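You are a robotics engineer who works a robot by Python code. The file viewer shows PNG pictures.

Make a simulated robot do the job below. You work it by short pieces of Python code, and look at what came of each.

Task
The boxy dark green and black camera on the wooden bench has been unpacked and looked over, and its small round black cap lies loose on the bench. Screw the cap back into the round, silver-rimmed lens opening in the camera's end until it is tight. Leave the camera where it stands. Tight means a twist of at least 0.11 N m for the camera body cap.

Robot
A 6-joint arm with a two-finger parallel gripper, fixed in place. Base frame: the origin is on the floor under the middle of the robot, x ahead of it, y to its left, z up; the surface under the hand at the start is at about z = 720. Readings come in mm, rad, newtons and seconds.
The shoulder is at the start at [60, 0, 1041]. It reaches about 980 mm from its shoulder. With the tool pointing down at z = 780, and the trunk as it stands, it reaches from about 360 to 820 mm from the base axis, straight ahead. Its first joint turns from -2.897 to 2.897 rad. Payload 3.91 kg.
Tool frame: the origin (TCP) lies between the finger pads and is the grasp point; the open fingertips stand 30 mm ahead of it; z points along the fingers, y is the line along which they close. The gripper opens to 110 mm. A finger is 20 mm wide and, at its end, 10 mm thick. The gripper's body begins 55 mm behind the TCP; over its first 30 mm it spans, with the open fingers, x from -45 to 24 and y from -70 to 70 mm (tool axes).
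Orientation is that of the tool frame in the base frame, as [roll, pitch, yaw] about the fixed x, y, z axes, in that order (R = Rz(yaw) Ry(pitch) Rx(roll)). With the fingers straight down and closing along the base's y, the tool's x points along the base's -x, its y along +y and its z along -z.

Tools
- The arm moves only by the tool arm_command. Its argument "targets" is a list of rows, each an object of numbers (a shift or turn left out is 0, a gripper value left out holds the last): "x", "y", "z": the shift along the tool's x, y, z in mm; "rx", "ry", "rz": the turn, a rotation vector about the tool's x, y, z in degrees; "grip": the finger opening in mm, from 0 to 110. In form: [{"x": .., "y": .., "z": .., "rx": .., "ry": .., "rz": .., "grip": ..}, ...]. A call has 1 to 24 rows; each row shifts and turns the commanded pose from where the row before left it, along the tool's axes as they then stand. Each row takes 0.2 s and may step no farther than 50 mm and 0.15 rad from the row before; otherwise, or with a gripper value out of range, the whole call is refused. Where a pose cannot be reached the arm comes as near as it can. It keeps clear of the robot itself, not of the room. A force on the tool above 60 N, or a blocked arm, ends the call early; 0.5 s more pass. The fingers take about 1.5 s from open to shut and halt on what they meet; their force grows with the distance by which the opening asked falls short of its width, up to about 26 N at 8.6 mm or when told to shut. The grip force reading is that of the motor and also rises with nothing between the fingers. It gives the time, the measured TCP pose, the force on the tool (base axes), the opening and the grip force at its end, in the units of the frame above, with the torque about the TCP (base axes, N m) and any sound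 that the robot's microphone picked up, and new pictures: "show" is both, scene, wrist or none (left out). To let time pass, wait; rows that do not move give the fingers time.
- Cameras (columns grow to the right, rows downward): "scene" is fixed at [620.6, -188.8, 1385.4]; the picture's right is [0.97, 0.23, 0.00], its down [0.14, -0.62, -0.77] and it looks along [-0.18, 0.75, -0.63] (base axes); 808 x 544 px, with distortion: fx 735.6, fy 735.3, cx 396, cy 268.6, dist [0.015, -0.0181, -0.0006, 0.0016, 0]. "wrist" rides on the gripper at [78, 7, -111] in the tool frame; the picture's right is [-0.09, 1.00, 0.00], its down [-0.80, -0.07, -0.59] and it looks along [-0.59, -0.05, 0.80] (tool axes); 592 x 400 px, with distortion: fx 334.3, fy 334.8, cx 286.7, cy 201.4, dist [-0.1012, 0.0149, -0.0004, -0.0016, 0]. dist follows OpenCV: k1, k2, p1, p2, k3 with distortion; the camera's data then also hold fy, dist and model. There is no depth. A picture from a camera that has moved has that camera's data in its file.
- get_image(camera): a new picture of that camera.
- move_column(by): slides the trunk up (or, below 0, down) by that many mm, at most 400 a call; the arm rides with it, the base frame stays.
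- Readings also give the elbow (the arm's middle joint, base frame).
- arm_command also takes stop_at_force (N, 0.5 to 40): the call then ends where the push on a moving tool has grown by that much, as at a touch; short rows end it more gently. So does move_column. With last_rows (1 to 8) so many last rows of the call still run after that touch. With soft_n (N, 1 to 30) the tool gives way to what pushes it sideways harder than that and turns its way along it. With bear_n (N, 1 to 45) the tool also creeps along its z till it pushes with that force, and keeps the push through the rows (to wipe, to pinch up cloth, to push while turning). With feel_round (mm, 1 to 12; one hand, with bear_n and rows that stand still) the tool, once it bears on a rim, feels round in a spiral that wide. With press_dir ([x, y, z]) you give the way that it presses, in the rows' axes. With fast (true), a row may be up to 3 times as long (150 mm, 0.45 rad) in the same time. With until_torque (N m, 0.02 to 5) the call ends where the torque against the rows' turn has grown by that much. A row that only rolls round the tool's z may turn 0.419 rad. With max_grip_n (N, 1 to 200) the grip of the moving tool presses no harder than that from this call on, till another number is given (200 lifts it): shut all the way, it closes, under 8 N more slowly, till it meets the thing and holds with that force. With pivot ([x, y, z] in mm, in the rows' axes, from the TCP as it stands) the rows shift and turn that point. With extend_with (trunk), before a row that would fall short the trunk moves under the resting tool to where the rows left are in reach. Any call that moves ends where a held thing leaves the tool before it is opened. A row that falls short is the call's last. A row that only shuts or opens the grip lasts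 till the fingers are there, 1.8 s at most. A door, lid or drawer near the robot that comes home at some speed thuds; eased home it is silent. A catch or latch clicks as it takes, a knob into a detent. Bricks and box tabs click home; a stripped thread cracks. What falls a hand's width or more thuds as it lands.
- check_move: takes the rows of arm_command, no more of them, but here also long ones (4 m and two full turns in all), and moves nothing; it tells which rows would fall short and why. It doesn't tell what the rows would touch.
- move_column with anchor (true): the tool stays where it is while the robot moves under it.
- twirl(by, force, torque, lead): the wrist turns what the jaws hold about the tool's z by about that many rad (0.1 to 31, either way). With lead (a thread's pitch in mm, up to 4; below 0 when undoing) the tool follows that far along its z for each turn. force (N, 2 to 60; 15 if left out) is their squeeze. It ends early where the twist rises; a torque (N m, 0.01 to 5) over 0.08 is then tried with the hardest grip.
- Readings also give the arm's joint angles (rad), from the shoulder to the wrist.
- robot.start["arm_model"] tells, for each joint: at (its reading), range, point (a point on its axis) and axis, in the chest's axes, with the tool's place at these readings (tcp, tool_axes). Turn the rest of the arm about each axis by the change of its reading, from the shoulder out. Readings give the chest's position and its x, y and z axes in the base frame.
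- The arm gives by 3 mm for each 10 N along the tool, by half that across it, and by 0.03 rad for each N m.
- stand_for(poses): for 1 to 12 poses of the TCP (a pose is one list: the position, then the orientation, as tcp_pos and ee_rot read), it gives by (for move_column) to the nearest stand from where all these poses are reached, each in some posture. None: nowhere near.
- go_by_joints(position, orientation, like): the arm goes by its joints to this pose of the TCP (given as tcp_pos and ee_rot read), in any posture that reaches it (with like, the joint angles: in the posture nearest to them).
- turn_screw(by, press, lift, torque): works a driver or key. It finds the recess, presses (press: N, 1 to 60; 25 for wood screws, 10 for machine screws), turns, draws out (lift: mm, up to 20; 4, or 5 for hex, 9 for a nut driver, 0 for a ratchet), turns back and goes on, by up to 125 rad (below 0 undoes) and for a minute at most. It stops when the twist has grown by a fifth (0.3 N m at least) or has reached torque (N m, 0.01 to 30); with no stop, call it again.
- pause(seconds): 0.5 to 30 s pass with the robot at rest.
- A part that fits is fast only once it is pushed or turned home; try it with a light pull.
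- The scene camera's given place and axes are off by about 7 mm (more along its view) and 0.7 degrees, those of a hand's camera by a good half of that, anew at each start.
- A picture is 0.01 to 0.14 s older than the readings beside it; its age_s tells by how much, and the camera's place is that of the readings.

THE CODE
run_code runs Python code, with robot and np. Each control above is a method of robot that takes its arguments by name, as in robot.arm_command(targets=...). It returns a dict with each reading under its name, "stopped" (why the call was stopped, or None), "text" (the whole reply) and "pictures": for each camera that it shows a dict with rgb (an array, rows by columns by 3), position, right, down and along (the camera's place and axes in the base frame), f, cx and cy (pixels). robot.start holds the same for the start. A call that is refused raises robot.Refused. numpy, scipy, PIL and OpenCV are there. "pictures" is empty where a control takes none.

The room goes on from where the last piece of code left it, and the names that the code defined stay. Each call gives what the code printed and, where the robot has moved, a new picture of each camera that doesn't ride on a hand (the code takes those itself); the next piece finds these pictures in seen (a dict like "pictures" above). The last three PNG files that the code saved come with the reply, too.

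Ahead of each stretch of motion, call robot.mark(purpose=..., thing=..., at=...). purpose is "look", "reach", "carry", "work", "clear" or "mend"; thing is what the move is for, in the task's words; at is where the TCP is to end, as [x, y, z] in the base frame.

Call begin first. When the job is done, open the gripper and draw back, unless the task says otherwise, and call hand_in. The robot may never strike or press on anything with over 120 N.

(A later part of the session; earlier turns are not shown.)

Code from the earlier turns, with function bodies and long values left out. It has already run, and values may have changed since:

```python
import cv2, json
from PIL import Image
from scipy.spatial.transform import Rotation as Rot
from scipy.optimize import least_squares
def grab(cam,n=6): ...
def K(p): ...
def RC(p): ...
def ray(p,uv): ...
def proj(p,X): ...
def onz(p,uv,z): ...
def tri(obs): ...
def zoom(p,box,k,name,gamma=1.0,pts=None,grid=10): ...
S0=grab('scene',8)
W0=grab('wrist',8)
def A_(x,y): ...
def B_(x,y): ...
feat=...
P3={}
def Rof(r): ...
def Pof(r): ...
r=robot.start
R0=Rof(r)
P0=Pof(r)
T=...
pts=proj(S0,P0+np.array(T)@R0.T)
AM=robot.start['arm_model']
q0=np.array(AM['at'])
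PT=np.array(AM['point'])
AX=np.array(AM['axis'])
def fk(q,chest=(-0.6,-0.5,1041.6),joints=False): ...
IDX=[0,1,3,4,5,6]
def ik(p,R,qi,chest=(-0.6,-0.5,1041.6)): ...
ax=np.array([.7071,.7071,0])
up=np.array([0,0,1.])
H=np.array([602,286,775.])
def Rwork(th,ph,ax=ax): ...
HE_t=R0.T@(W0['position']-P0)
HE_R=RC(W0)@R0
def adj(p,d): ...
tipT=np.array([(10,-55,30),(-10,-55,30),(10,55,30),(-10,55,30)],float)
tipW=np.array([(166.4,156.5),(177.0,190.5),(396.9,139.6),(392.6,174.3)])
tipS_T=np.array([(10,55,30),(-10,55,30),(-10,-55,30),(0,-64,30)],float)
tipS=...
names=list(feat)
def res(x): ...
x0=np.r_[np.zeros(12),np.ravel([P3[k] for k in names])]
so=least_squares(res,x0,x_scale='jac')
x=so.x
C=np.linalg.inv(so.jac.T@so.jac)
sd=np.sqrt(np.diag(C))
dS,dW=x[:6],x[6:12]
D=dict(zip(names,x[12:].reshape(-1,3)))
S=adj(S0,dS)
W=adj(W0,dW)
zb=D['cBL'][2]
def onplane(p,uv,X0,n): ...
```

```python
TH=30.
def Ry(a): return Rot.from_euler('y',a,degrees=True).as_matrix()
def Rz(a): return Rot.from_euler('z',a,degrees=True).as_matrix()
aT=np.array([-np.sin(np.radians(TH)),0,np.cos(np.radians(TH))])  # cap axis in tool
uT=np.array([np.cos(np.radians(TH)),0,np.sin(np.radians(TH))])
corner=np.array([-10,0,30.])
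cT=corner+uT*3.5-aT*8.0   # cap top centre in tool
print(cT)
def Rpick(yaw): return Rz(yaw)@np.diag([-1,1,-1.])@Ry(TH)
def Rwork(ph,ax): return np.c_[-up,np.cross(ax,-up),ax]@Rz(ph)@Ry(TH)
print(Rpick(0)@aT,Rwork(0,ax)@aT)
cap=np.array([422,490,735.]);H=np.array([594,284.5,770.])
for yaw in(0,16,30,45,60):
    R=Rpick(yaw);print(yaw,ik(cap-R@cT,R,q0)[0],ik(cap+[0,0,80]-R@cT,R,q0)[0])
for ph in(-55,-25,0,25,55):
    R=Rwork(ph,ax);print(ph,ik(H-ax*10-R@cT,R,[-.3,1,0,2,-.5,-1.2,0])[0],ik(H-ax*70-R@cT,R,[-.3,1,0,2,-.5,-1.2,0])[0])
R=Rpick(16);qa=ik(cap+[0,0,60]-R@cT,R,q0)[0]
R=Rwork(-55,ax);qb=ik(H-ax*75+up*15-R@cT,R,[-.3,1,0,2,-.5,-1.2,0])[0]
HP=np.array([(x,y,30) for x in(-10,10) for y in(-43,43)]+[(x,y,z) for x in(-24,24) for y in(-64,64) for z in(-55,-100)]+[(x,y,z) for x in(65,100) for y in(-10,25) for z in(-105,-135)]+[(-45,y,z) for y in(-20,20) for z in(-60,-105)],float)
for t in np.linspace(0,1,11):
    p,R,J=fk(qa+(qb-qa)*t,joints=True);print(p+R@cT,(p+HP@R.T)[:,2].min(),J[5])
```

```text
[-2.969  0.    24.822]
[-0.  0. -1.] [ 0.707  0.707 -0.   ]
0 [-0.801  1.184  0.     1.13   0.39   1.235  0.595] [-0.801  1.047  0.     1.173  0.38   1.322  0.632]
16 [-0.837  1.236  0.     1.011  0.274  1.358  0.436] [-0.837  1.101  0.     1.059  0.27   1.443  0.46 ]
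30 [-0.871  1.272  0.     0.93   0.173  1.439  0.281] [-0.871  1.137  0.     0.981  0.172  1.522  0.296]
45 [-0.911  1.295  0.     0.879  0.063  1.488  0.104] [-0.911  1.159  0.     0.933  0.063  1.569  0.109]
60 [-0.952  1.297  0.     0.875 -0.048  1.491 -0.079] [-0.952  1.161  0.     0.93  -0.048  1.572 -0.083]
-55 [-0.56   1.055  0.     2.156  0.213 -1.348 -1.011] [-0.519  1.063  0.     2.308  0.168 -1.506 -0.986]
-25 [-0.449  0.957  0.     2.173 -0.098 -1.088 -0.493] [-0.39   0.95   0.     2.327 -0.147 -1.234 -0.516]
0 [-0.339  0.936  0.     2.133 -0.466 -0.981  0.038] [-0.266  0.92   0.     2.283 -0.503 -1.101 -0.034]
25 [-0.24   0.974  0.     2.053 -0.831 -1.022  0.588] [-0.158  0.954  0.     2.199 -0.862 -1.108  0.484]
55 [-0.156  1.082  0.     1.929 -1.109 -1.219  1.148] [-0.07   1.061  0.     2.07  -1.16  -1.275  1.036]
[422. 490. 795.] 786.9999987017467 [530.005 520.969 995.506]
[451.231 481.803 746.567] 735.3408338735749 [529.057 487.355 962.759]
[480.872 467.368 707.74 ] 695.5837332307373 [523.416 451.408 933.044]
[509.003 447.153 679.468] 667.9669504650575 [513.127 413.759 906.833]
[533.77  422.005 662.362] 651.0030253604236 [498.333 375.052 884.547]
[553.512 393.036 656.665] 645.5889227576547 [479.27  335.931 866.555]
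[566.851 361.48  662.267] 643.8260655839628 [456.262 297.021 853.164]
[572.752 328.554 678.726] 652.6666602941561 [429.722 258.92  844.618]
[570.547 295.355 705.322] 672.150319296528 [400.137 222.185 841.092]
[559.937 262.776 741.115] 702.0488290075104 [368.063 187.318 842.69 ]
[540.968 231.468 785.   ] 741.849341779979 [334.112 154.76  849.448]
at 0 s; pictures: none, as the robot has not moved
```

```python
def rows_from(poses,p,R,grips=None):
    rows=[]
    for i,(pn,Rn) in enumerate(poses):
        d=R.T@(pn-p);rv=Rot.from_matrix(R.T@Rn).as_rotvec(degrees=True)
        row=dict(zip(('x','y','z','rx','ry','rz'),map(float,np.r_[d,rv])))
        if grips is not None and grips[i] is not None: row['grip']=float(grips[i])
        rows.append(row);p,R=pn,Rn
    return rows
def ease(n): 
    t=np.arange(1,n+1)/n; return t*t*(3-2*t)
def line(p,R,p1,R1,n):
    rv=Rot.from_matrix(R.T@R1).as_rotvec()
    return [(p+(p1-p)*s,R@Rot.from_rotvec(rv*s).as_matrix()) for s in ease(n)]
def show(r): print({k:r[k] for k in r if k not in('pictures','text','chest axes','elbow','trunk travel left (down, up)')})
VIEWS=[dict(P=P0,R=R0,S=S0,W=W0,width=110.)]
def view(r,n=6):
    v=dict(P=Pof(r),R=Rof(r),S=grab('scene',n),W=grab('wrist',n),width=r['width']);VIEWS.append(v);return v
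R1=Rpick(16);p1=cap+[0,0,75]-R1@cT
rows=rows_from(line(P0,R0,p1,R1,14),P0,R0,[76]+[None]*13)
print(robot.check_move(targets=rows)['text'])
robot.mark(purpose='reach',thing='small round black cap',at=list(map(float,cap-R1@cT)))
r=robot.arm_command(targets=rows);show(r);print(p1,Rot.from_matrix(R1).as_euler('xyz'))
pc,Rc=p1,R1
v=view(r)
zoom(v['W'],(0,0,592,400),2,'a.png',0.7,grid=50)
```

```text
every row is in reach
{'stopped': None, 'time': 3.3, 'tcp_pos': [432.3, 491.9, 831.7], 'ee_rot': [-3.141, -0.524, -2.862], 'wrist_force': [0.2, 0.2, 0.5], 'wrist_torque': [0.01, 0.02, 0.01], 'width': 75.8, 'gripper_force': 0.1, 'joint angles': [-0.836, 1.105, 0.0, 1.063, 0.269, 1.435, 0.457], "joints allow a turn about the tool's z of": [2.443, -3.316], 'chest position': [-0.6, -0.7, 1041.7]}
[431.459 492.712 832.981] [-3.142 -0.524 -2.862]
at 3 s; pictures: scene, a.png
```

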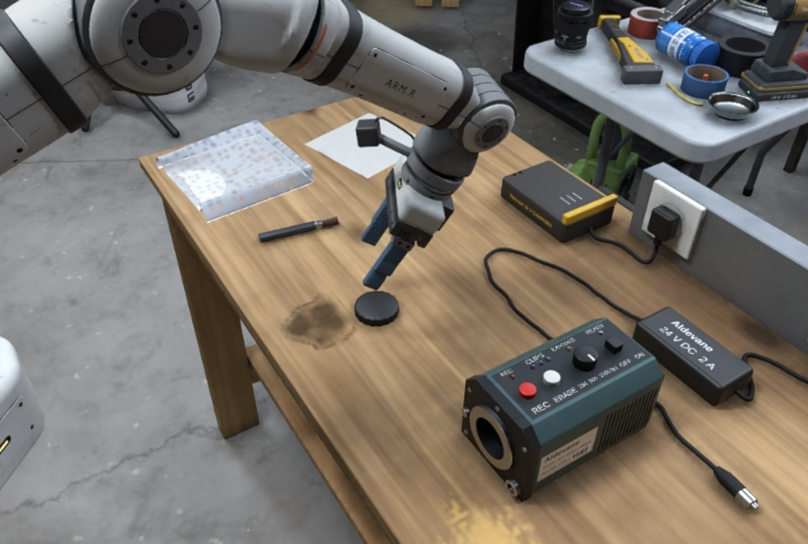

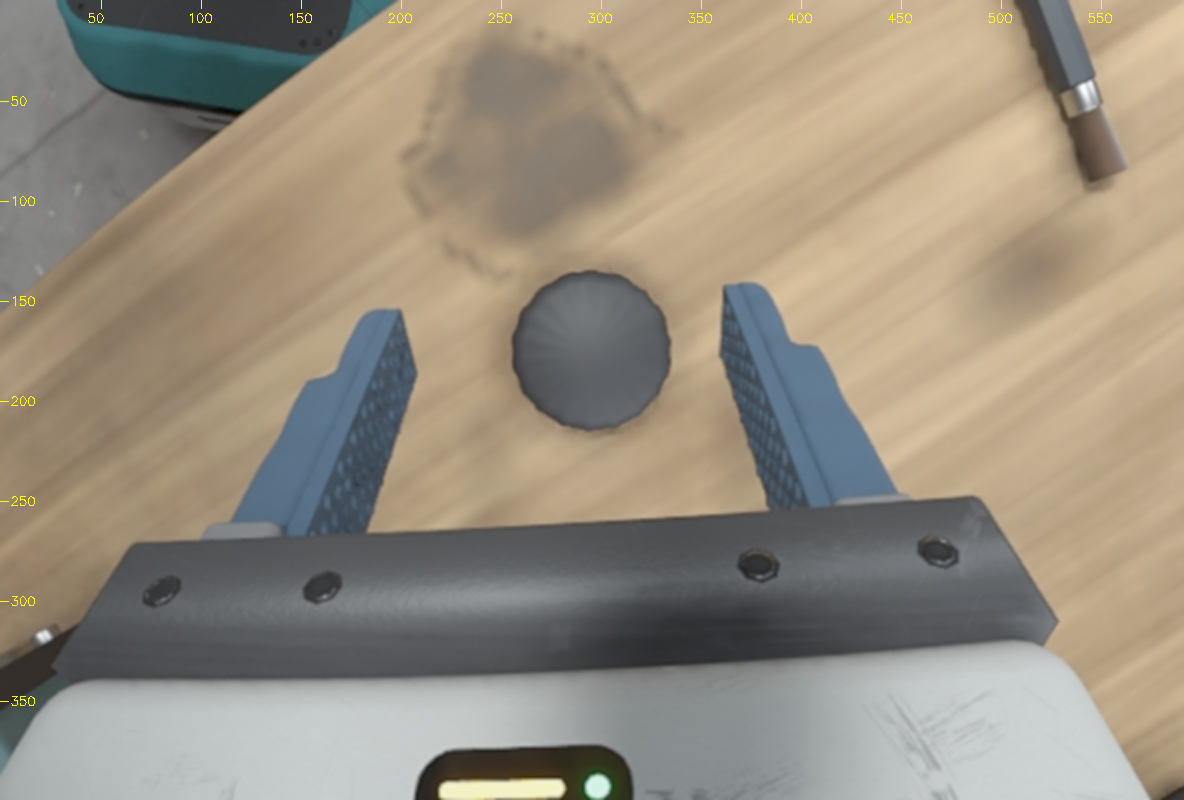

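```python
from scipy.ndimage import map_coordinates,gaussian_filter
def edgepts(img,uv,nrm,half=4,sign=1):
    ts=np.arange(-half,half+.01,.1);out=[];st=[]
    for a,n in zip(uv,nrm):
        s=map_coordinates(img,[a[1]+ts*n[1],a[0]+ts*n[0]],order=3,mode='nearest',prefilter=False)
        g=np.gradient(s)*sign*10;i=np.argmax(g);m=(np.abs(ts-ts[i])<1.5)&(g>0.5*g[i])
        t=(ts[m]*g[m]).sum()/g[m].sum() if g[i]>0 else 0
        out.append(a+t*n);st.append(g[i])
    return np.array(out),np.array(st)
def circfit(P):
    s=least_squares(lambda x:np.linalg.norm(P-x[:2],axis=1)-x[2],np.r_[P.mean(0),30],loss='soft_l1',f_scale=.5);return s.x,s.fun
an=np.radians(np.arange(0,360,3));nr=np.c_[np.cos(an),np.sin(an)]
v=VIEWS[1]
E,st=edgepts(v['W']['rgb'][...,0],np.array([295.3,175])+39.5*nr,nr)
c,f=circfit(E);print(c,f.std(),f.max(),f.min());v['capE']=E
Wv=adj(v['W'],dW);print(tri([(Wv,c[:2]),(S,feat['cap'][0]),(W,feat['cap'][1])]))
zoom(v['W'],(170,120,400,230),6,'a.png',0.7,E)
zoom(v['S'],(345,190,435,335),8,'b.png',0.6)
def ortho(p,z,x0,y0,x1,y1,res=1.):
    X,Y=np.meshgrid(np.arange(x0,x1,res),np.arange(y1,y0,-res));Q=np.c_[X.ravel(),Y.ravel(),np.full(X.size,z)]
    uv=proj(p,Q).reshape(X.shape+(2,)).astype(np.float32)
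    return cv2.remap(p['rgb'].astype(np.float32),uv[...,0],uv[...,1],cv2.INTER_CUBIC)
o=np.hstack([ortho(p,720,280,330,560,740,.6) for p in(S,W,Wv)]);Image.fromarray(np.clip(o,0,255).astype(np.uint8)).save('c.png')
```

```text
[295.269 174.804  39.988] 0.3398061952735998 0.6970280398522988 -0.643107172903882
(array([421.427, 492.522, 730.78 ]), [np.float64(0.6276103829383005), np.float64(0.4243643661793386), np.float64(0.8507701307656687)])
at 3 s; pictures: a.png, b.png, c.png
```

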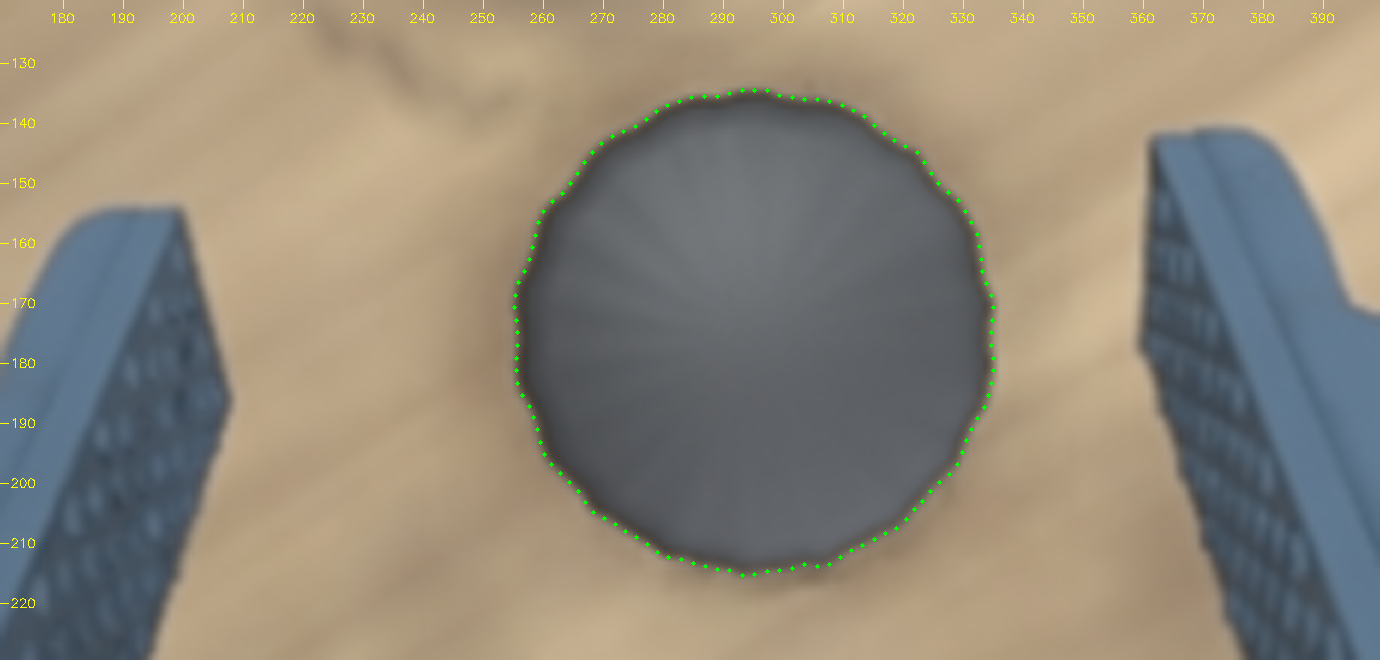

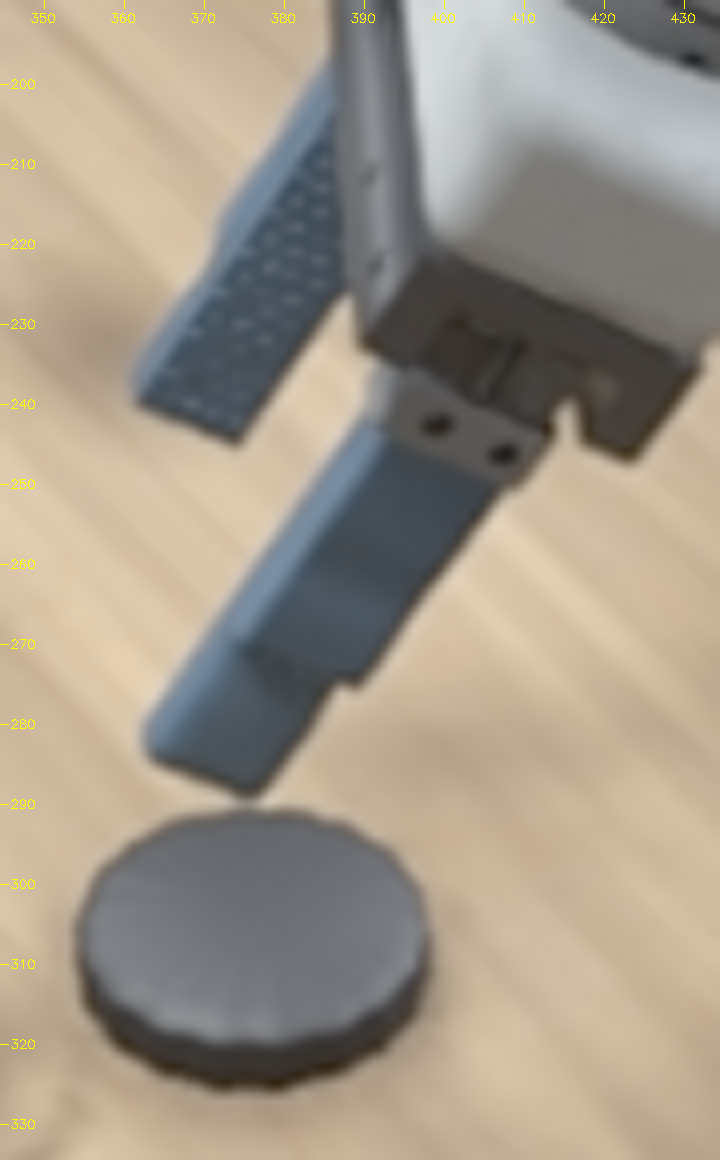

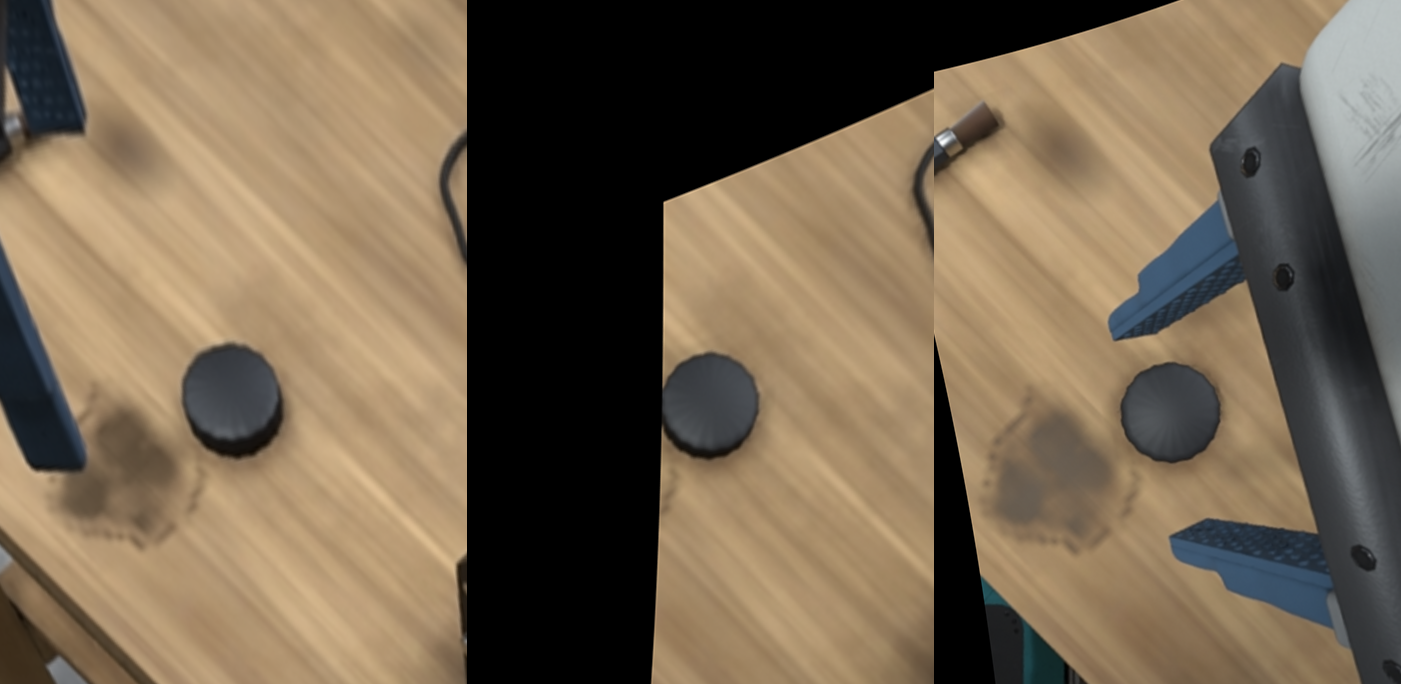

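```python
V1=VIEWS[1]
def planematch(pa,pb,z,cx,cy,h,res=.5):
    oa=ortho(pa,z,cx-h,cy-h,cx+h,cy+h,res);ob=ortho(pb,z,cx-h-10,cy-h-10,cx+h+10,cy+h+10,res)
    f=lambda o:(gaussian_filter(np.log(o.clip(1)),(2.5,2.5,0))-gaussian_filter(np.log(o.clip(1)),(10,10,0))).astype(np.float32)
    m=cv2.matchTemplate(f(ob),f(oa),cv2.TM_CCOEFF_NORMED);j,i=np.unravel_index(m.argmax(),m.shape)
    if min(i,j)==0 or max(i,j)==m.shape[0]-1: return None
    di=.5*(m[j,i-1]-m[j,i+1])/(m[j,i-1]-2*m[j,i]+m[j,i+1]);dj=.5*(m[j-1,i]-m[j+1,i])/(m[j-1,i]-2*m[j,i]+m[j+1,i])
    d=np.array([(i+di)*res-10,10-(j+dj)*res]);print((cx,cy),d,m.max())
    return proj(pa,[cx,cy,z]),proj(pb,[cx+d[0],cy+d[1],z])
BENCH=[]
S1=adj(V1['S'],dS)
for cx,cy,h in((345,455,32),(358,648,22)):
    m=planematch(S1,Wv,718,cx,cy,h);BENCH.append([('S',1,m[0]),('W',1,m[1])])
y=onz(W,(250,170),718);print(y,proj(S,y))
m=planematch(S,W,718,int(y[0])-8,int(y[1])+8,20);BENCH.append([('S',0,m[0]),('W',0,m[1])])
# cap silhouettes
def capsil(p,c,rad,zt,zb):
    Q=np.vstack([np.c_[c[0]+rad*nr[:,0],c[1]+rad*nr[:,1],np.full(len(nr),z)] for z in(zt,zb)])
    return proj(p,Q)
def support(P): return (P@nr[::2].T).max(0)
CAPE=[]
for cam,i,d in(('S',0,dS),('W',0,dW),('W',1,dW)):
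    p=adj(VIEWS[i][cam],d);U=capsil(p,(421.4,492.3),28.7,730.5,722)
    uv=U[(U@nr[::2].T).argmax(0)];E,st=edgepts(p['rgb'][...,0],uv,nr[::2],3)
    ok=(E[:,1]>2)&(st>8);CAPE.append((cam,i,E,ok));print(cam,i,ok.sum())
OBS={k:[('S',0,a),('W',0,b)] for k,(a,b) in feat.items() if k!='cap'}
TOOL=[('W',0,t,u,1.) for t,u in zip(tipT,tipW)]+[('S',0,t,u,.8) for t,u in zip(tipS_T,tipS)]
h=37.9
Z=lambda x,y:(170+x/6-.5,120+y/6-.5)
TOOL+=[('W',1,(10,-h,30),Z(183,206),1.),('W',1,(-10,-h,30),Z(235,403),1.),('W',1,(10,h,30),Z(1147,132),1.),('W',1,(-10,h,30),Z(1136,343),1.)]
Z=lambda x,y:(345+x/8-.5,190+y/8-.5)
TOOL+=[('S',1,(10,h,30),Z(130,404),.5),('S',1,(-10,h,30),Z(240,449),.5)]
def BA(verbose=True):
    global dS,dW,D,CAP,ZB
    nm=list(OBS)
    def res(x):
        cams={}
        def cam(c,i):
            if (c,i) not in cams: cams[c,i]=adj(VIEWS[i][c],x[:6] if c=='S' else x[6:12])
            return cams[c,i]
        cp=x[12:17];zb=x[17];fw,fl=x[18:20];X=x[20:].reshape(-1,3);Dd=dict(zip(nm,X))
        r=[x[:3]/[4,4,7],x[3:6]/.008,x[6:9]/[2.5,2.5,4],x[9:12]/.005,[fw/.7,fl/.5]]
        for k in nm:
            for c,i,u in OBS[k]: r.append((proj(cam(c,i),Dd[k])-u)/.5)
        for c,i,t,u,s in TOOL:
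            t=np.array(t,float)+[np.sign(t[0])*fw,0,fl]
            r.append((proj(cam(c,i),VIEWS[i]['P']+VIEWS[i]['R']@t)-u)/s)
        for b in BENCH:
            a=[onz(cam(c,i),u,zb) for c,i,u in b];r.append((a[0]-a[1])[:2]/.7)
        for c,i,E,ok in CAPE:
            r.append(((support(capsil(cam(c,i),cp[:2],*cp[2:]))-(E*nr[::2]).sum(1))[ok])/1.2)
        r.append([(Dd[a][2]-Dd[b][2])/.4 for a,b in(('scrTL','scrTR'),('cTL','cTR'),('panL','panR'),('red','white'))])
        return np.concatenate(r)
    x0=np.r_[dS,dW,421.4,492.3,28.7,730.5,722,718,0,0,np.ravel([D[k] if k in D else tri([(adj(VIEWS[i][c],dS if c=='S' else dW),u) for c,i,u in OBS[k]])[0] for k in nm])]
    so=least_squares(res,x0,x_scale='jac',loss='soft_l1',f_scale=2);x=so.x;sd=np.sqrt(np.diag(np.linalg.inv(so.jac.T@so.jac)))
    dS,dW=x[:6],x[6:12];CAP=x[12:17];ZB=x[17];D=dict(zip(nm,x[20:].reshape(-1,3)))
    print('cost',so.cost,len(so.fun));print(dS,dW);print('cap',CAP,sd[12:17],'bench',ZB,sd[17],x[18:20])
    for k,e in zip(nm,sd[20:].reshape(-1,3)):print(k,D[k],e)
BA()
```

```text
(345, 455) [ 0.28  -4.998] 0.7639182
Traceback (most recent call last):
  File "code10", line 14, in <module>
    m=planematch(S1,Wv,718,cx,cy,h);BENCH.append([('S',1,m[0]),('W',1,m[1])])
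                                                         ~^^^
TypeError: 'NoneType' object is not subscriptable
at 3 s; pictures: none, as the robot has not moved
```

```python
y=onz(W,(250,170),721);print(y,proj(S,y))
m=planematch(S,W,721,int(y[0])-10,int(y[1])+10,16)
if m: BENCH.append([('S',0,m[0]),('W',0,m[1])])
def capsil(p,c,rad,zt,zb):
    Q=np.vstack([np.c_[c[0]+rad*nr[:,0],c[1]+rad*nr[:,1],np.full(len(nr),z)] for z in(zt,zb)])
    return proj(p,Q)
def support(P): return (P@nr[::2].T).max(0)
CAPE=[]
for cam,i,d in(('S',0,dS),('W',0,dW),('W',1,dW)):
    p=adj(VIEWS[i][cam],d);U=capsil(p,(421.4,492.3),28.7,730.5,722)
    uv=U[(U@nr[::2].T).argmax(0)];E,st=edgepts(p['rgb'][...,0],uv,nr[::2],3)
    ok=(E[:,1]>2)&(st>8);CAPE.append((cam,i,E,ok));print(cam,i,ok.sum())
OBS={k:[('S',0,a),('W',0,b)] for k,(a,b) in feat.items() if k!='cap'}
TOOL=[('W',0,t,u,1.) for t,u in zip(tipT,tipW)]+[('S',0,t,u,.8) for t,u in zip(tipS_T,tipS)]
h=37.9
Z=lambda x,y:(170+x/6-.5,120+y/6-.5)
TOOL+=[('W',1,(10,-h,30),Z(183,206),1.),('W',1,(-10,-h,30),Z(235,403),1.),('W',1,(10,h,30),Z(1147,132),1.),('W',1,(-10,h,30),Z(1136,343),1.)]
Z=lambda x,y:(345+x/8-.5,190+y/8-.5)
TOOL+=[('S',1,(10,h,30),Z(130,404),.5),('S',1,(-10,h,30),Z(240,449),.5)]
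def BA(verbose=True):
    global dS,dW,D,CAP,ZB
    nm=list(OBS)
    def res(x):
        cams={}
        def cam(c,i):
            if (c,i) not in cams: cams[c,i]=adj(VIEWS[i][c],x[:6] if c=='S' else x[6:12])
            return cams[c,i]
        cp=x[12:17];zb=x[17];fw,fl=x[18:20];X=x[20:].reshape(-1,3);Dd=dict(zip(nm,X))
        r=[x[:3]/[4,4,7],x[3:6]/.008,x[6:9]/[2.5,2.5,4],x[9:12]/.005,[fw/.7,fl/.5]]
        for k in nm:
            for c,i,u in OBS[k]: r.append((proj(cam(c,i),Dd[k])-u)/.5)
        for c,i,t,u,s in TOOL:
            t=np.array(t,float)+[np.sign(t[0])*fw,0,fl]
            r.append((proj(cam(c,i),VIEWS[i]['P']+VIEWS[i]['R']@t)-u)/s)
        for b in BENCH:
            a=[onz(cam(c,i),u,zb) for c,i,u in b];r.append((a[0]-a[1])[:2]/.7)
        for c,i,E,ok in CAPE:
            r.append(((support(capsil(cam(c,i),cp[:2],*cp[2:]))-(E*nr[::2]).sum(1))[ok])/1.2)
        r.append([(Dd[a][2]-Dd[b][2])/.4 for a,b in(('scrTL','scrTR'),('cTL','cTR'),('panL','panR'),('red','white'))])
        return np.concatenate(r)
    x0=np.r_[dS,dW,421.4,492.3,28.7,730.5,722,718,0,0,np.ravel([D[k] if k in D else tri([(adj(VIEWS[i][c],dS if c=='S' else dW),u) for c,i,u in OBS[k]])[0] for k in nm])]
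    so=least_squares(res,x0,x_scale='jac',loss='soft_l1',f_scale=2);x=so.x;sd=np.sqrt(np.diag(np.linalg.inv(so.jac.T@so.jac)))
    dS,dW=x[:6],x[6:12];CAP=x[12:17];ZB=x[17];D=dict(zip(nm,x[20:].reshape(-1,3)))
    print('cost',so.cost,len(so.fun));print(dS,dW);print('cap',CAP,sd[12:17],'bench',ZB,sd[17],x[18:20])
    for k,e in zip(nm,sd[20:].reshape(-1,3)):print(k,D[k],e)
BA()
S=adj(S0,dS);W=adj(W0,dW);S1=adj(V1['S'],dS);Wv=adj(V1['W'],dW)
o=np.hstack([ortho(p,ZB,290,400,470,540,.25) for p in(S1,Wv)]);o2=np.hstack([ortho(p,ZB,490,150,670,290,.25) for p in(S,W)])
o=np.vstack([o,o2]);o[::80]=255;o[:,::80]=255
Image.fromarray(np.clip(o,0,255).astype(np.uint8)).save('c.png')
```

```text
[595.364 195.621 721.   ] [475.648 543.193]
(585, 205) [ 0.88  -2.647] 0.22235738
S 0 60
W 0 48
W 1 60
cost 58.19681061582456 278
[-9.355 -1.77   1.231  0.014  0.002 -0.009] [ 1.724 -0.762 -2.541 -0.008 -0.002  0.01 ]
cap [422.855 493.434  28.976 728.064 718.705] [0.499 0.348 0.181 1.12  1.009] bench 720.2291498519246 1.0809817320546815 [-0.268 -0.1  ]
red [626.151 309.262 823.004] [1.2   0.892 1.153]
white [648.399 331.065 822.925] [1.272 0.995 1.159]
hole [596.043 285.013 766.462] [1.253 0.895 1.401]
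scrTL [568.097 319.33  795.947] [1.022 0.784 1.166]
scrTR [629.839 256.809 795.844] [1.367 0.88  1.17 ]
scrT [599.142 288.403 810.602] [1.158 0.837 1.237]
scrBL [567.627 319.581 725.495] [1.191 0.935 1.553]
cBL [562.606 325.484 717.574] [1.187 0.954 1.598]
cTL [574.833 315.096 817.007] [1.001 0.776 1.106]
cTR [626.261 263.305 817.074] [1.294 0.852 1.109]
cML [563.418 325.883 802.892] [0.984 0.815 1.254]
cMR [637.513 251.818 801.083] [1.396 0.911 1.302]
recLED [609.56  326.599 817.814] [1.131 0.921 1.263]
panL [588.918 323.586 817.089] [1.062 0.824 1.146]
panR [634.478 277.314 816.862] [1.31  0.893 1.148]
at 3 s; pictures: c.png
```

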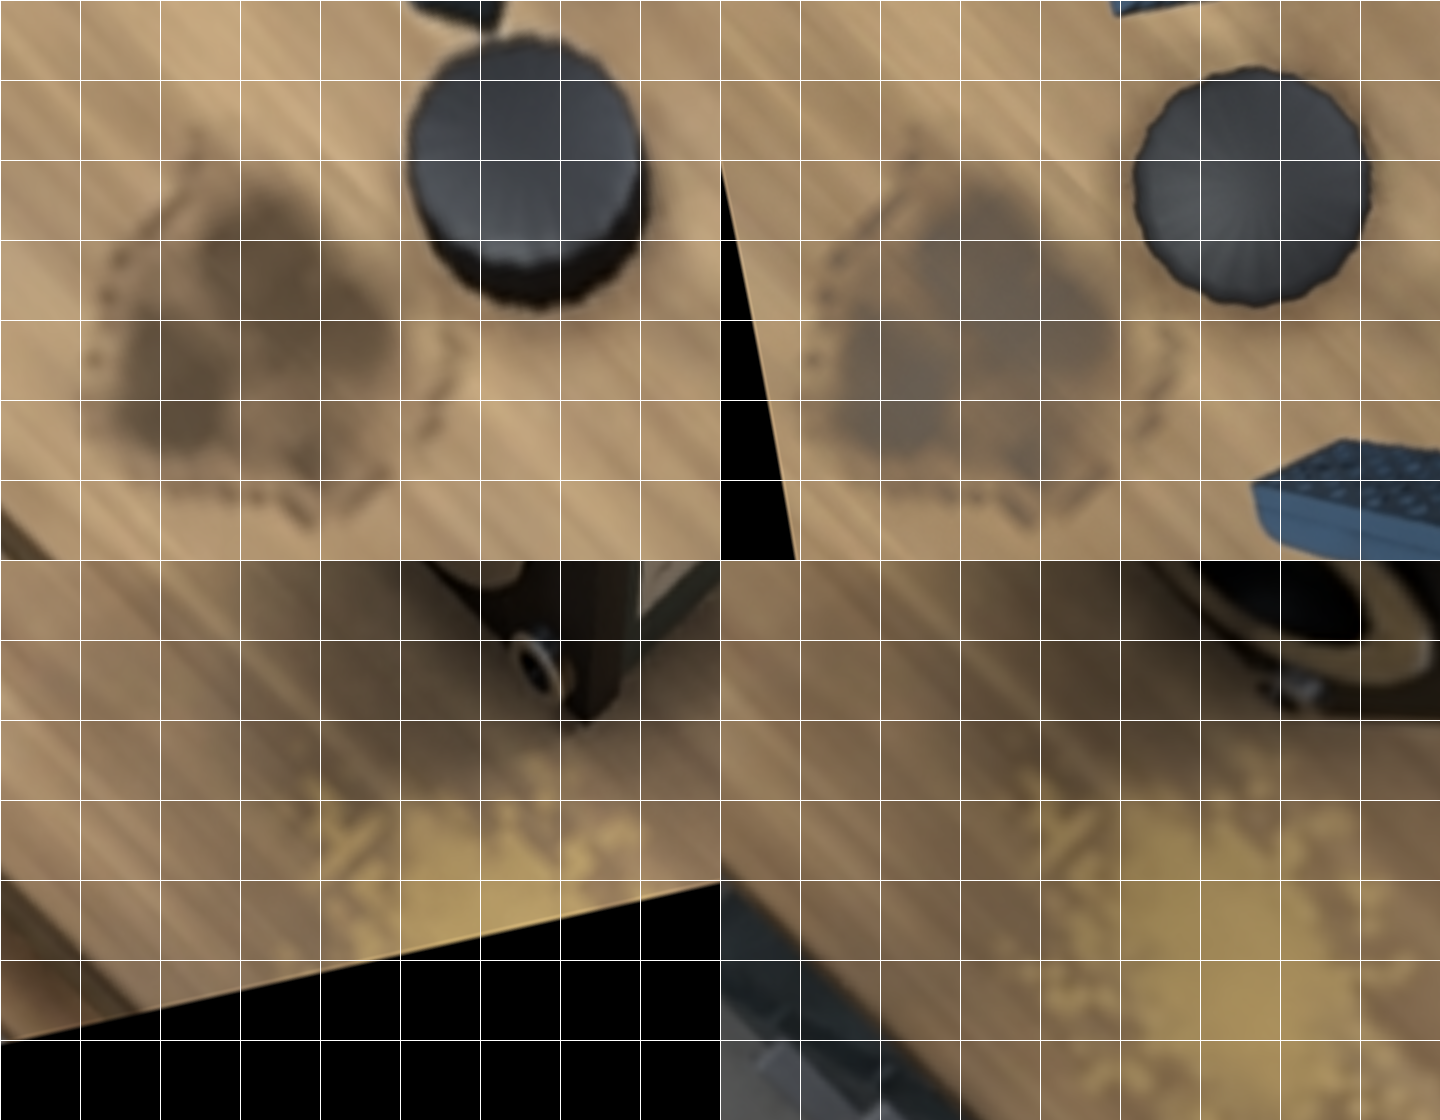

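```python
BENCH=BENCH[:1]
cap=np.array([422.8,493.4,728.5])
p2=cap+[0,0,9]-R1@cT
p2c=p2-(Pof(r)-pc)*0.7
rows=rows_from(line(pc,Rc,p2c,R1,7),pc,Rc)
robot.mark(purpose='reach',thing='small round black cap',at=list(map(float,cap-R1@cT)))
r=robot.arm_command(targets=rows);show(r);print(p2,p2c)
pc=p2c
v=view(r)
zoom(v['W'],(170,100,400,260),6,'a.png',0.7)
zoom(v['S'],(340,245,430,345),12,'b.png',0.6)
```

```text
{'stopped': None, 'time': 5.2, 'tcp_pos': [432.1, 497.4, 761.4], 'ee_rot': [-3.141, -0.524, -2.862], 'wrist_force': [-0.2, -0.1, -0.6], 'wrist_torque': [0.02, 0.0, -0.01], 'width': 75.8, 'gripper_force': 0.0, 'joint angles': [-0.841, 1.236, 0.0, 0.997, 0.274, 1.372, 0.443], "joints allow a turn about the tool's z of": [2.443, -3.316], 'chest position': [-0.6, -0.5, 1041.6]}
[432.259 496.112 760.481] [431.67  496.681 761.377]
at 5 s; pictures: scene, a.png, b.png
```

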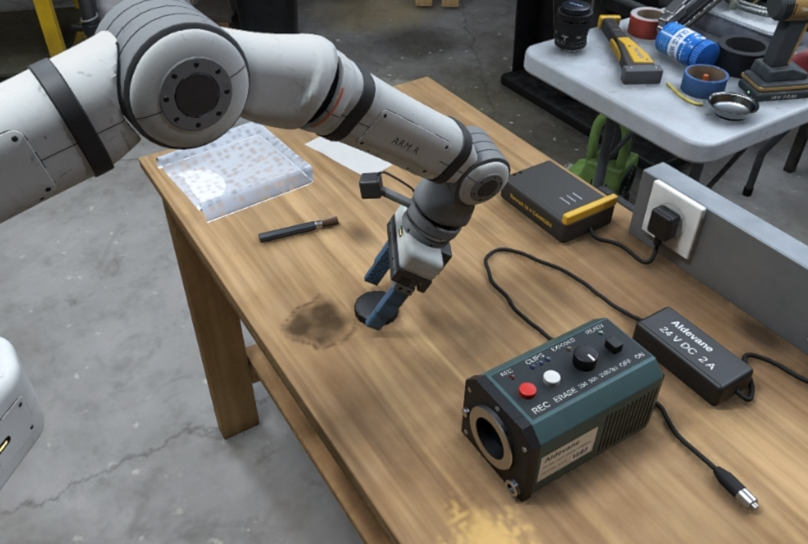

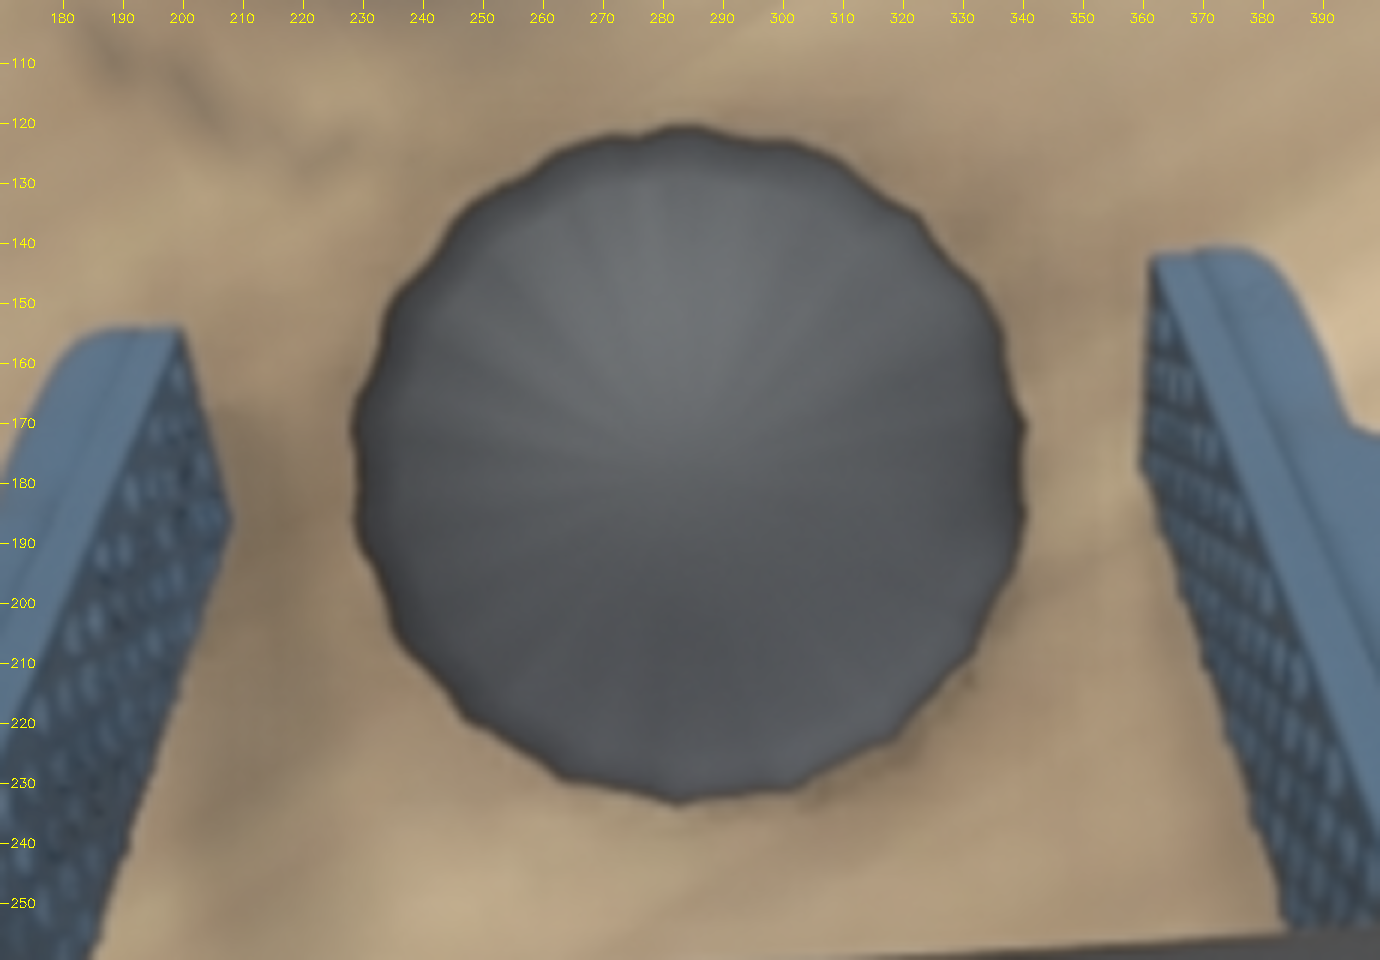

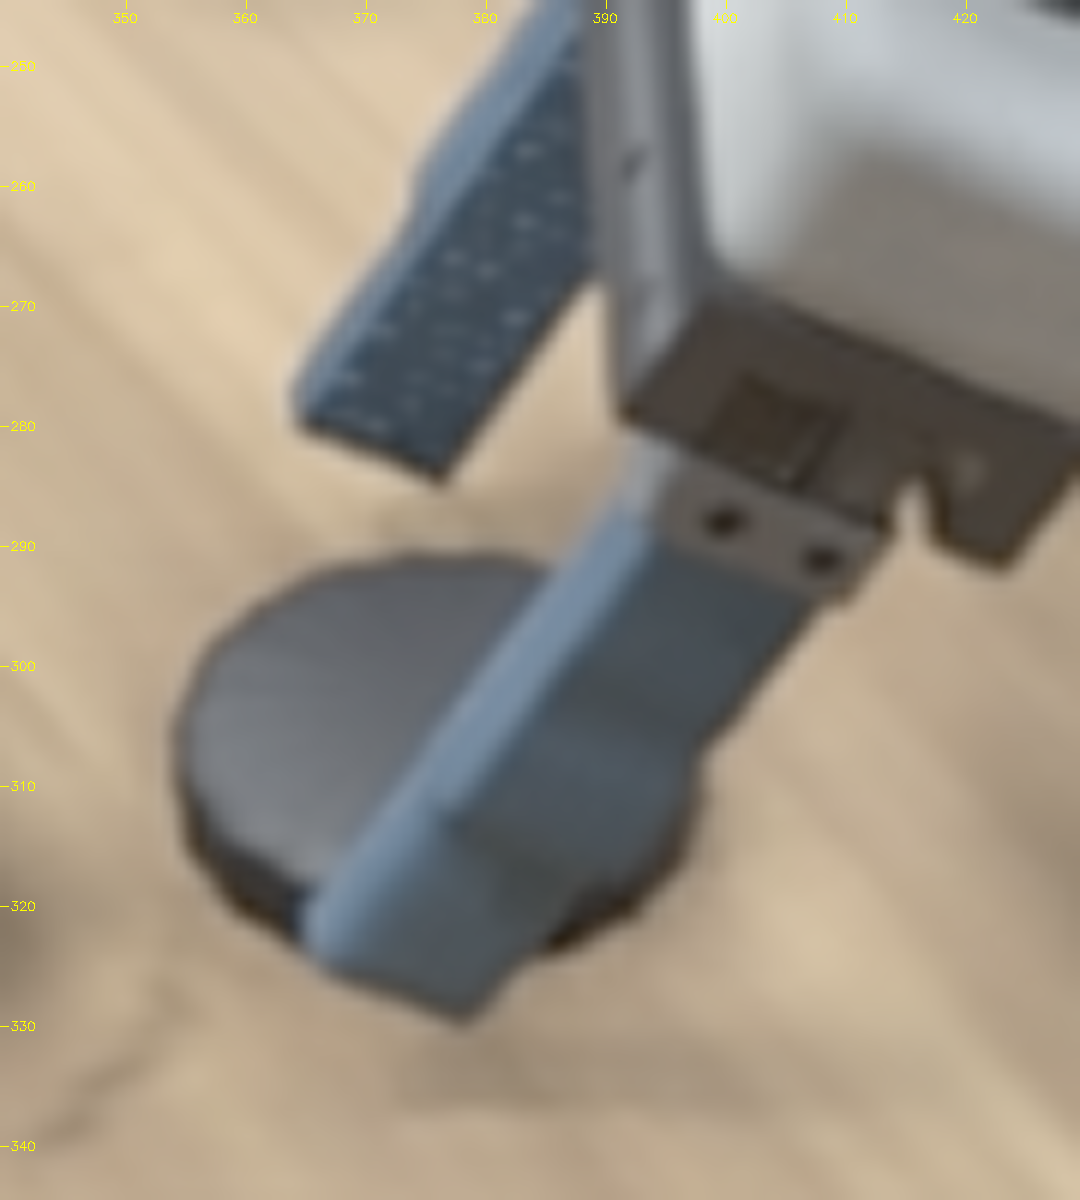

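```python
V2=VIEWS[2]
p=adj(V2['W'],dW)
E,st=edgepts(p['rgb'][...,0],np.array([284,176.7])+56*nr[::2],nr[::2]);print(circfit(E)[0])
CAPE.append(('W',2,E,st>8))
Z=lambda x,y:(340+x/12-.5,245+y/12-.5)
TOOL+=[('S',2,(10,h,30),Z(292,431),.5),('S',2,(-10,h,30),Z(446,492),.5)]
m=planematch(adj(V1['W'],dW),p,720,362,455,22);BENCH.append([('W',1,m[0]),('W',2,m[1])])
BA()
for i,v in enumerate(VIEWS):
    print(i,'cam in tool',v['R'].T@(v['W']['position']-v['P']),'corner',v['P']+v['R']@corner)
print('cap top in tool',V2['R'].T@(np.r_[CAP[:2],CAP[3]]-V2['P']))
print(fk(np.array(r['joint angles']))[0])
zoom(V2['W'],(0,0,592,400),2,'a.png',0.8,grid=50)
```

```text
[284.5   176.964  56.375]
Traceback (most recent call last):
  File "code13", line 8, in <module>
    m=planematch(adj(V1['W'],dW),p,720,362,455,22);BENCH.append([('W',1,m[0]),('W',2,m[1])])
                                                                        ~^^^
TypeError: 'NoneType' object is not subscriptable
at 5 s; pictures: none, as the robot has not moved
```

```python
BA()
for i,v in enumerate(VIEWS):
    print(i,'cam in tool',v['R'].T@(v['W']['position']-v['P']),'corner',v['P']+v['R']@corner)
print('cap top in tool',V2['R'].T@(np.r_[CAP[:2],CAP[3]]-V2['P']))
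print(fk(np.array(r['joint angles']))[0])
zoom(V2['W'],(0,0,592,400),2,'a.png',0.8,grid=50)
o=np.hstack([ortho(p,ZB,330,420,470,540,.3) for p in(adj(V2['S'],dS),adj(V1['W'],dW),adj(V2['W'],dW))])
o=(o-60)*1.8;o[::50]=255;
for k in range(3): o[:,k*467:(k+1)*467:50]=255
Image.fromarray(np.clip(o,0,255).astype(np.uint8)).save('c.png')
```

```text
cost 92.98672473423966 340
[-11.165  -2.956   0.858   0.014  -0.001   0.007] [ 0.513 -3.236 -4.517  0.009 -0.008  0.013]
cap [424.903 494.09   28.974 729.521 720.195] [0.427 0.252 0.175 1.076 0.968] bench 720.162344712537 1.0570442177735635 [-0.146 -0.631]
red [627.967 310.549 827.686] [1.123 0.774 1.446]
white [650.116 332.666 827.658] [1.216 0.861 1.451]
hole [598.932 286.357 770.554] [1.059 0.788 1.692]
scrTL [570.255 320.257 799.963] [0.885 0.703 1.463]
scrTR [632.563 258.448 799.957] [1.199 0.763 1.478]
scrT [601.39  289.67  814.577] [1.029 0.737 1.511]
scrBL [570.867 320.821 729.369] [0.96  0.833 1.798]
cBL [565.919 326.701 721.421] [0.951 0.855 1.832]
cTL [576.731 316.065 820.969] [0.898 0.71  1.404]
cTR [628.64  264.838 821.13 ] [1.164 0.749 1.416]
cML [565.527 326.982 806.344] [0.855 0.737 1.469]
cMR [640.098 253.313 805.722] [1.251 0.795 1.637]
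recLED [611.396 327.907 822.054] [1.046 0.826 1.517]
panL [590.745 324.637 821.282] [0.963 0.733 1.423]
panR [636.73  278.887 821.132] [1.192 0.764 1.433]
0 cam in tool [  77.123    7.612 -110.627] corner [445.97  259.466 989.19 ]
1 cam in tool [  80.679    7.823 -111.497] corner [426.199 490.13  800.722]
2 cam in tool [  78.46     6.242 -110.699] corner [425.999 495.63  730.422]
cap top in tool [-9.171 -1.176 31.52 ]
[430.977 496.497 762.414]
at 5 s; pictures: a.png, c.png
```

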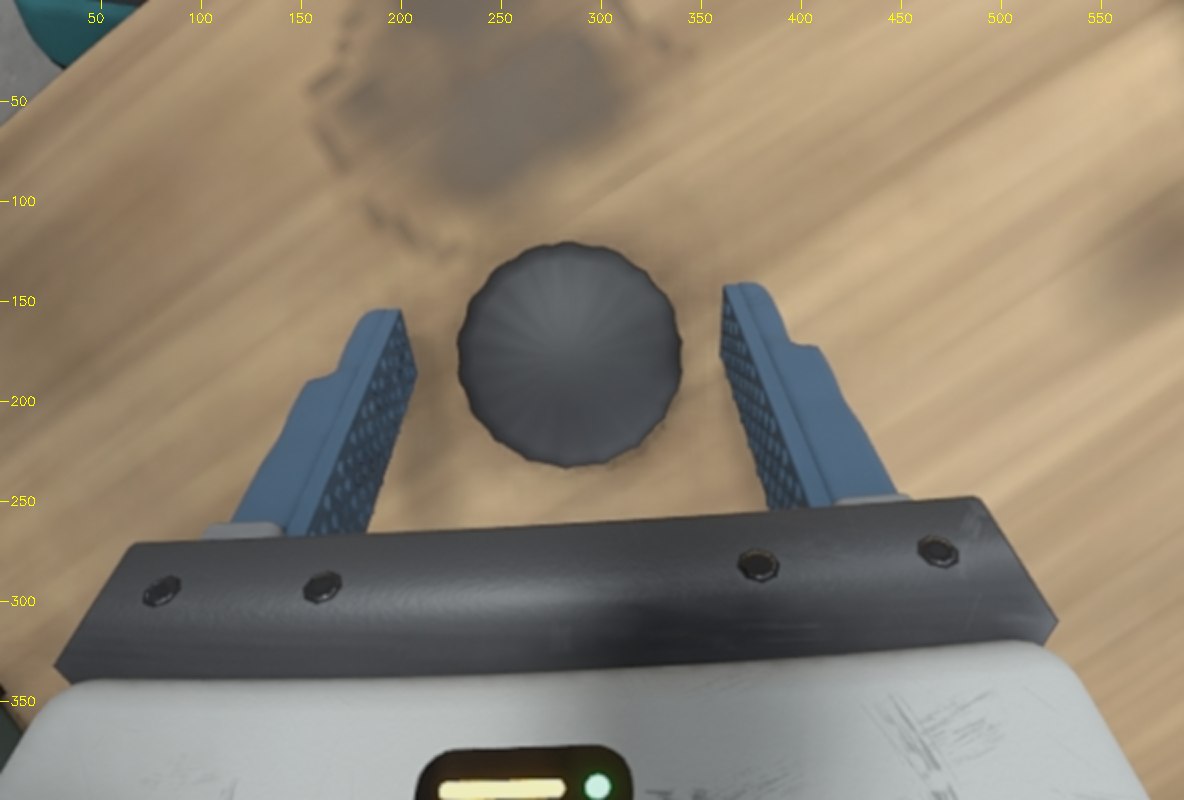

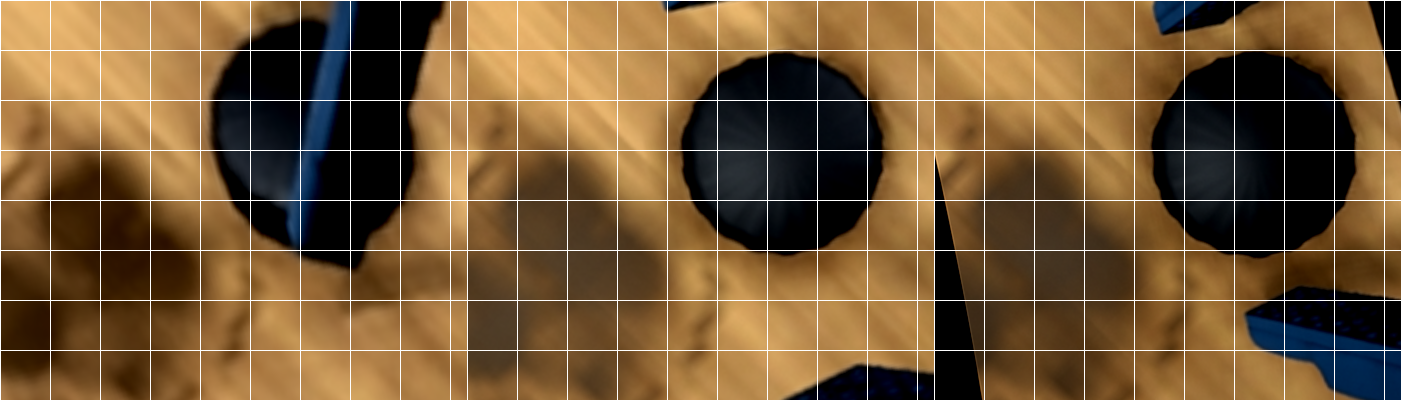

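```python
for v in VIEWS: print(Rot.from_matrix((RC(v['W'])@v['R'])@HE_R.T).as_rotvec())
for i in range(3):
    g=robot.get_image(camera='wrist');print(g['pictures']['wrist']['position'],{k:g[k] for k in g if k not in('pictures','text')})
HE_t=np.array([78,7,-111.])
def wcam(v,P=None,R=None):
    P=v['P'] if P is None else P;R=v['R'] if R is None else R
    q=dict(v['W']);q['position']=P+R@HE_t;q['right'],q['down'],q['along']=HE_R@R.T;return q
def BA(extra=None):
    global dS,dW,D,CAP,ZB,DP,FW
    nm=list(OBS);nv=len(VIEWS)
    def res(x):
        cams={};dp=x[20:20+6*nv].reshape(-1,6)
        PP=[v['P']+d[:3] for v,d in zip(VIEWS,dp)];RR=[Rot.from_rotvec(d[3:]).as_matrix()@v['R'] for v,d in zip(VIEWS,dp)]
        def cam(c,i):
            if c=='S': i=0
            if (c,i) not in cams: cams[c,i]=adj(S0,x[:6]) if c=='S' else adj(wcam(VIEWS[i],PP[i],RR[i]),x[6:12])
            return cams[c,i]
        cp=x[12:17];zb=x[17];fw,fl=x[18:20];X=x[20+6*nv:].reshape(-1,3);Dd=dict(zip(nm,X))
        r=[x[:3]/[4,4,7],x[3:6]/.008,x[6:9]/[2.5,2.5,4],x[9:12]/.005,[fw/.7,fl/.5],(dp/[.8,.8,.8,.001,.001,.001]).ravel()]
        for i,v in enumerate(VIEWS): r.append((PP[i]+RR[i]@HE_t-v['W']['position'])/.8)
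        for k in nm:
            for c,i,u in OBS[k]: r.append((proj(cam(c,i),Dd[k])-u)/.5)
        for c,i,t,u,s in TOOL:
            t=np.array(t,float)+[np.sign(t[0])*fw,0,fl]
            r.append((proj(cam(c,i),PP[i]+RR[i]@t)-u)/s)
        for b in BENCH:
            a=[onz(cam(c,i),u,zb) for c,i,u in b];r.append((a[0]-a[1])[:2]/.7)
        for c,i,E,ok in CAPE:
            r.append(((support(capsil(cam(c,i),cp[:2],*cp[2:]))-(E*nr[::2]).sum(1))[ok])/1.2)
        r.append([(Dd[a][2]-Dd[b][2])/.4 for a,b in(('scrTL','scrTR'),('cTL','cTR'),('panL','panR'),('red','white'))])
        return np.concatenate(r)
    x0=np.r_[dS,dW,CAP,ZB,0,0,np.zeros(6*nv),np.ravel([D[k] if k in D else tri([(adj(VIEWS[i][c],dS if c=='S' else dW),u) for c,i,u in OBS[k]])[0] for k in nm])]
    so=least_squares(res,x0,x_scale='jac',loss='soft_l1',f_scale=2);x=so.x;sd=np.sqrt(np.diag(np.linalg.inv(so.jac.T@so.jac)))
    dS,dW=x[:6],x[6:12];CAP=x[12:17];ZB=x[17];FW=x[18:20];DP=x[20:20+6*nv].reshape(-1,6);D=dict(zip(nm,x[20+6*nv:].reshape(-1,3)))
    print('cost',so.cost,len(so.fun));print(dS,dW);print('cap',CAP,sd[12:17],'bench',ZB,sd[17],x[18:20]);print(DP)
    for k,e in zip(nm,sd[20+6*nv:].reshape(-1,3)):print(k,D[k],e)
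BA()
ct=V2['R'].T@(np.r_[CAP[:2],CAP[3]]-V2['P']-DP[2,:3]);print('cap top in tool',ct,(ct-corner)@uT,(ct-corner)@aT)
```

```text
[0. 0. 0.]
[-0.002  0.004 -0.002]
[-0.001  0.003 -0.   ]
[418.3 500.  896.5] {'stopped': None, 'taken': ''}
[418.3 500.  896.5] {'stopped': None, 'taken': ''}
[418.3 500.  896.5] {'stopped': None, 'taken': ''}
cost 25.088371585608773 367
[-10.963   0.904   7.259   0.01   -0.     -0.009] [ 1.547 -3.002 -2.553 -0.003 -0.005  0.004]
cap [423.447 494.991  28.686 729.181 719.14 ] [0.556 0.492 0.163 1.011 0.971] bench 720.349093839244 1.0456243652264974 [-0.302 -0.089]
[[ 0.46   0.333 -0.279 -0.     0.     0.   ]
 [-0.668  0.218  0.931  0.    -0.    -0.   ]
 [-0.297 -0.567  0.082  0.    -0.     0.   ]]
red [624.827 309.672 824.273] [1.172 0.903 1.457]
white [647.001 331.347 824.218] [1.256 0.979 1.463]
hole [594.956 286.028 767.814] [1.129 0.913 1.672]
scrTL [567.228 320.11  797.082] [0.956 0.823 1.457]
scrTR [628.422 257.719 797.012] [1.262 0.913 1.475]
scrT [598.    289.162 811.622] [1.093 0.872 1.512]
scrBL [566.87  320.752 727.063] [1.051 0.95  1.769]
cBL [561.906 326.683 719.194] [1.045 0.967 1.8  ]
cTL [573.897 315.78  817.97 ] [0.963 0.817 1.394]
cTR [624.869 264.074 818.071] [1.219 0.895 1.41 ]
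cML [562.62  326.708 803.777] [0.927 0.85  1.452]
cMR [635.983 252.634 802.391] [1.303 0.938 1.642]
recLED [608.437 327.094 818.942] [1.098 0.934 1.511]
panL [587.913 324.151 818.186] [1.024 0.854 1.428]
panR [633.054 277.956 817.984] [1.247 0.909 1.441]
cap top in tool [-8.767  0.554 32.239] 2.187137673701016 1.3231158702663333
at 5 s; pictures: none, as the robot has not moved
```

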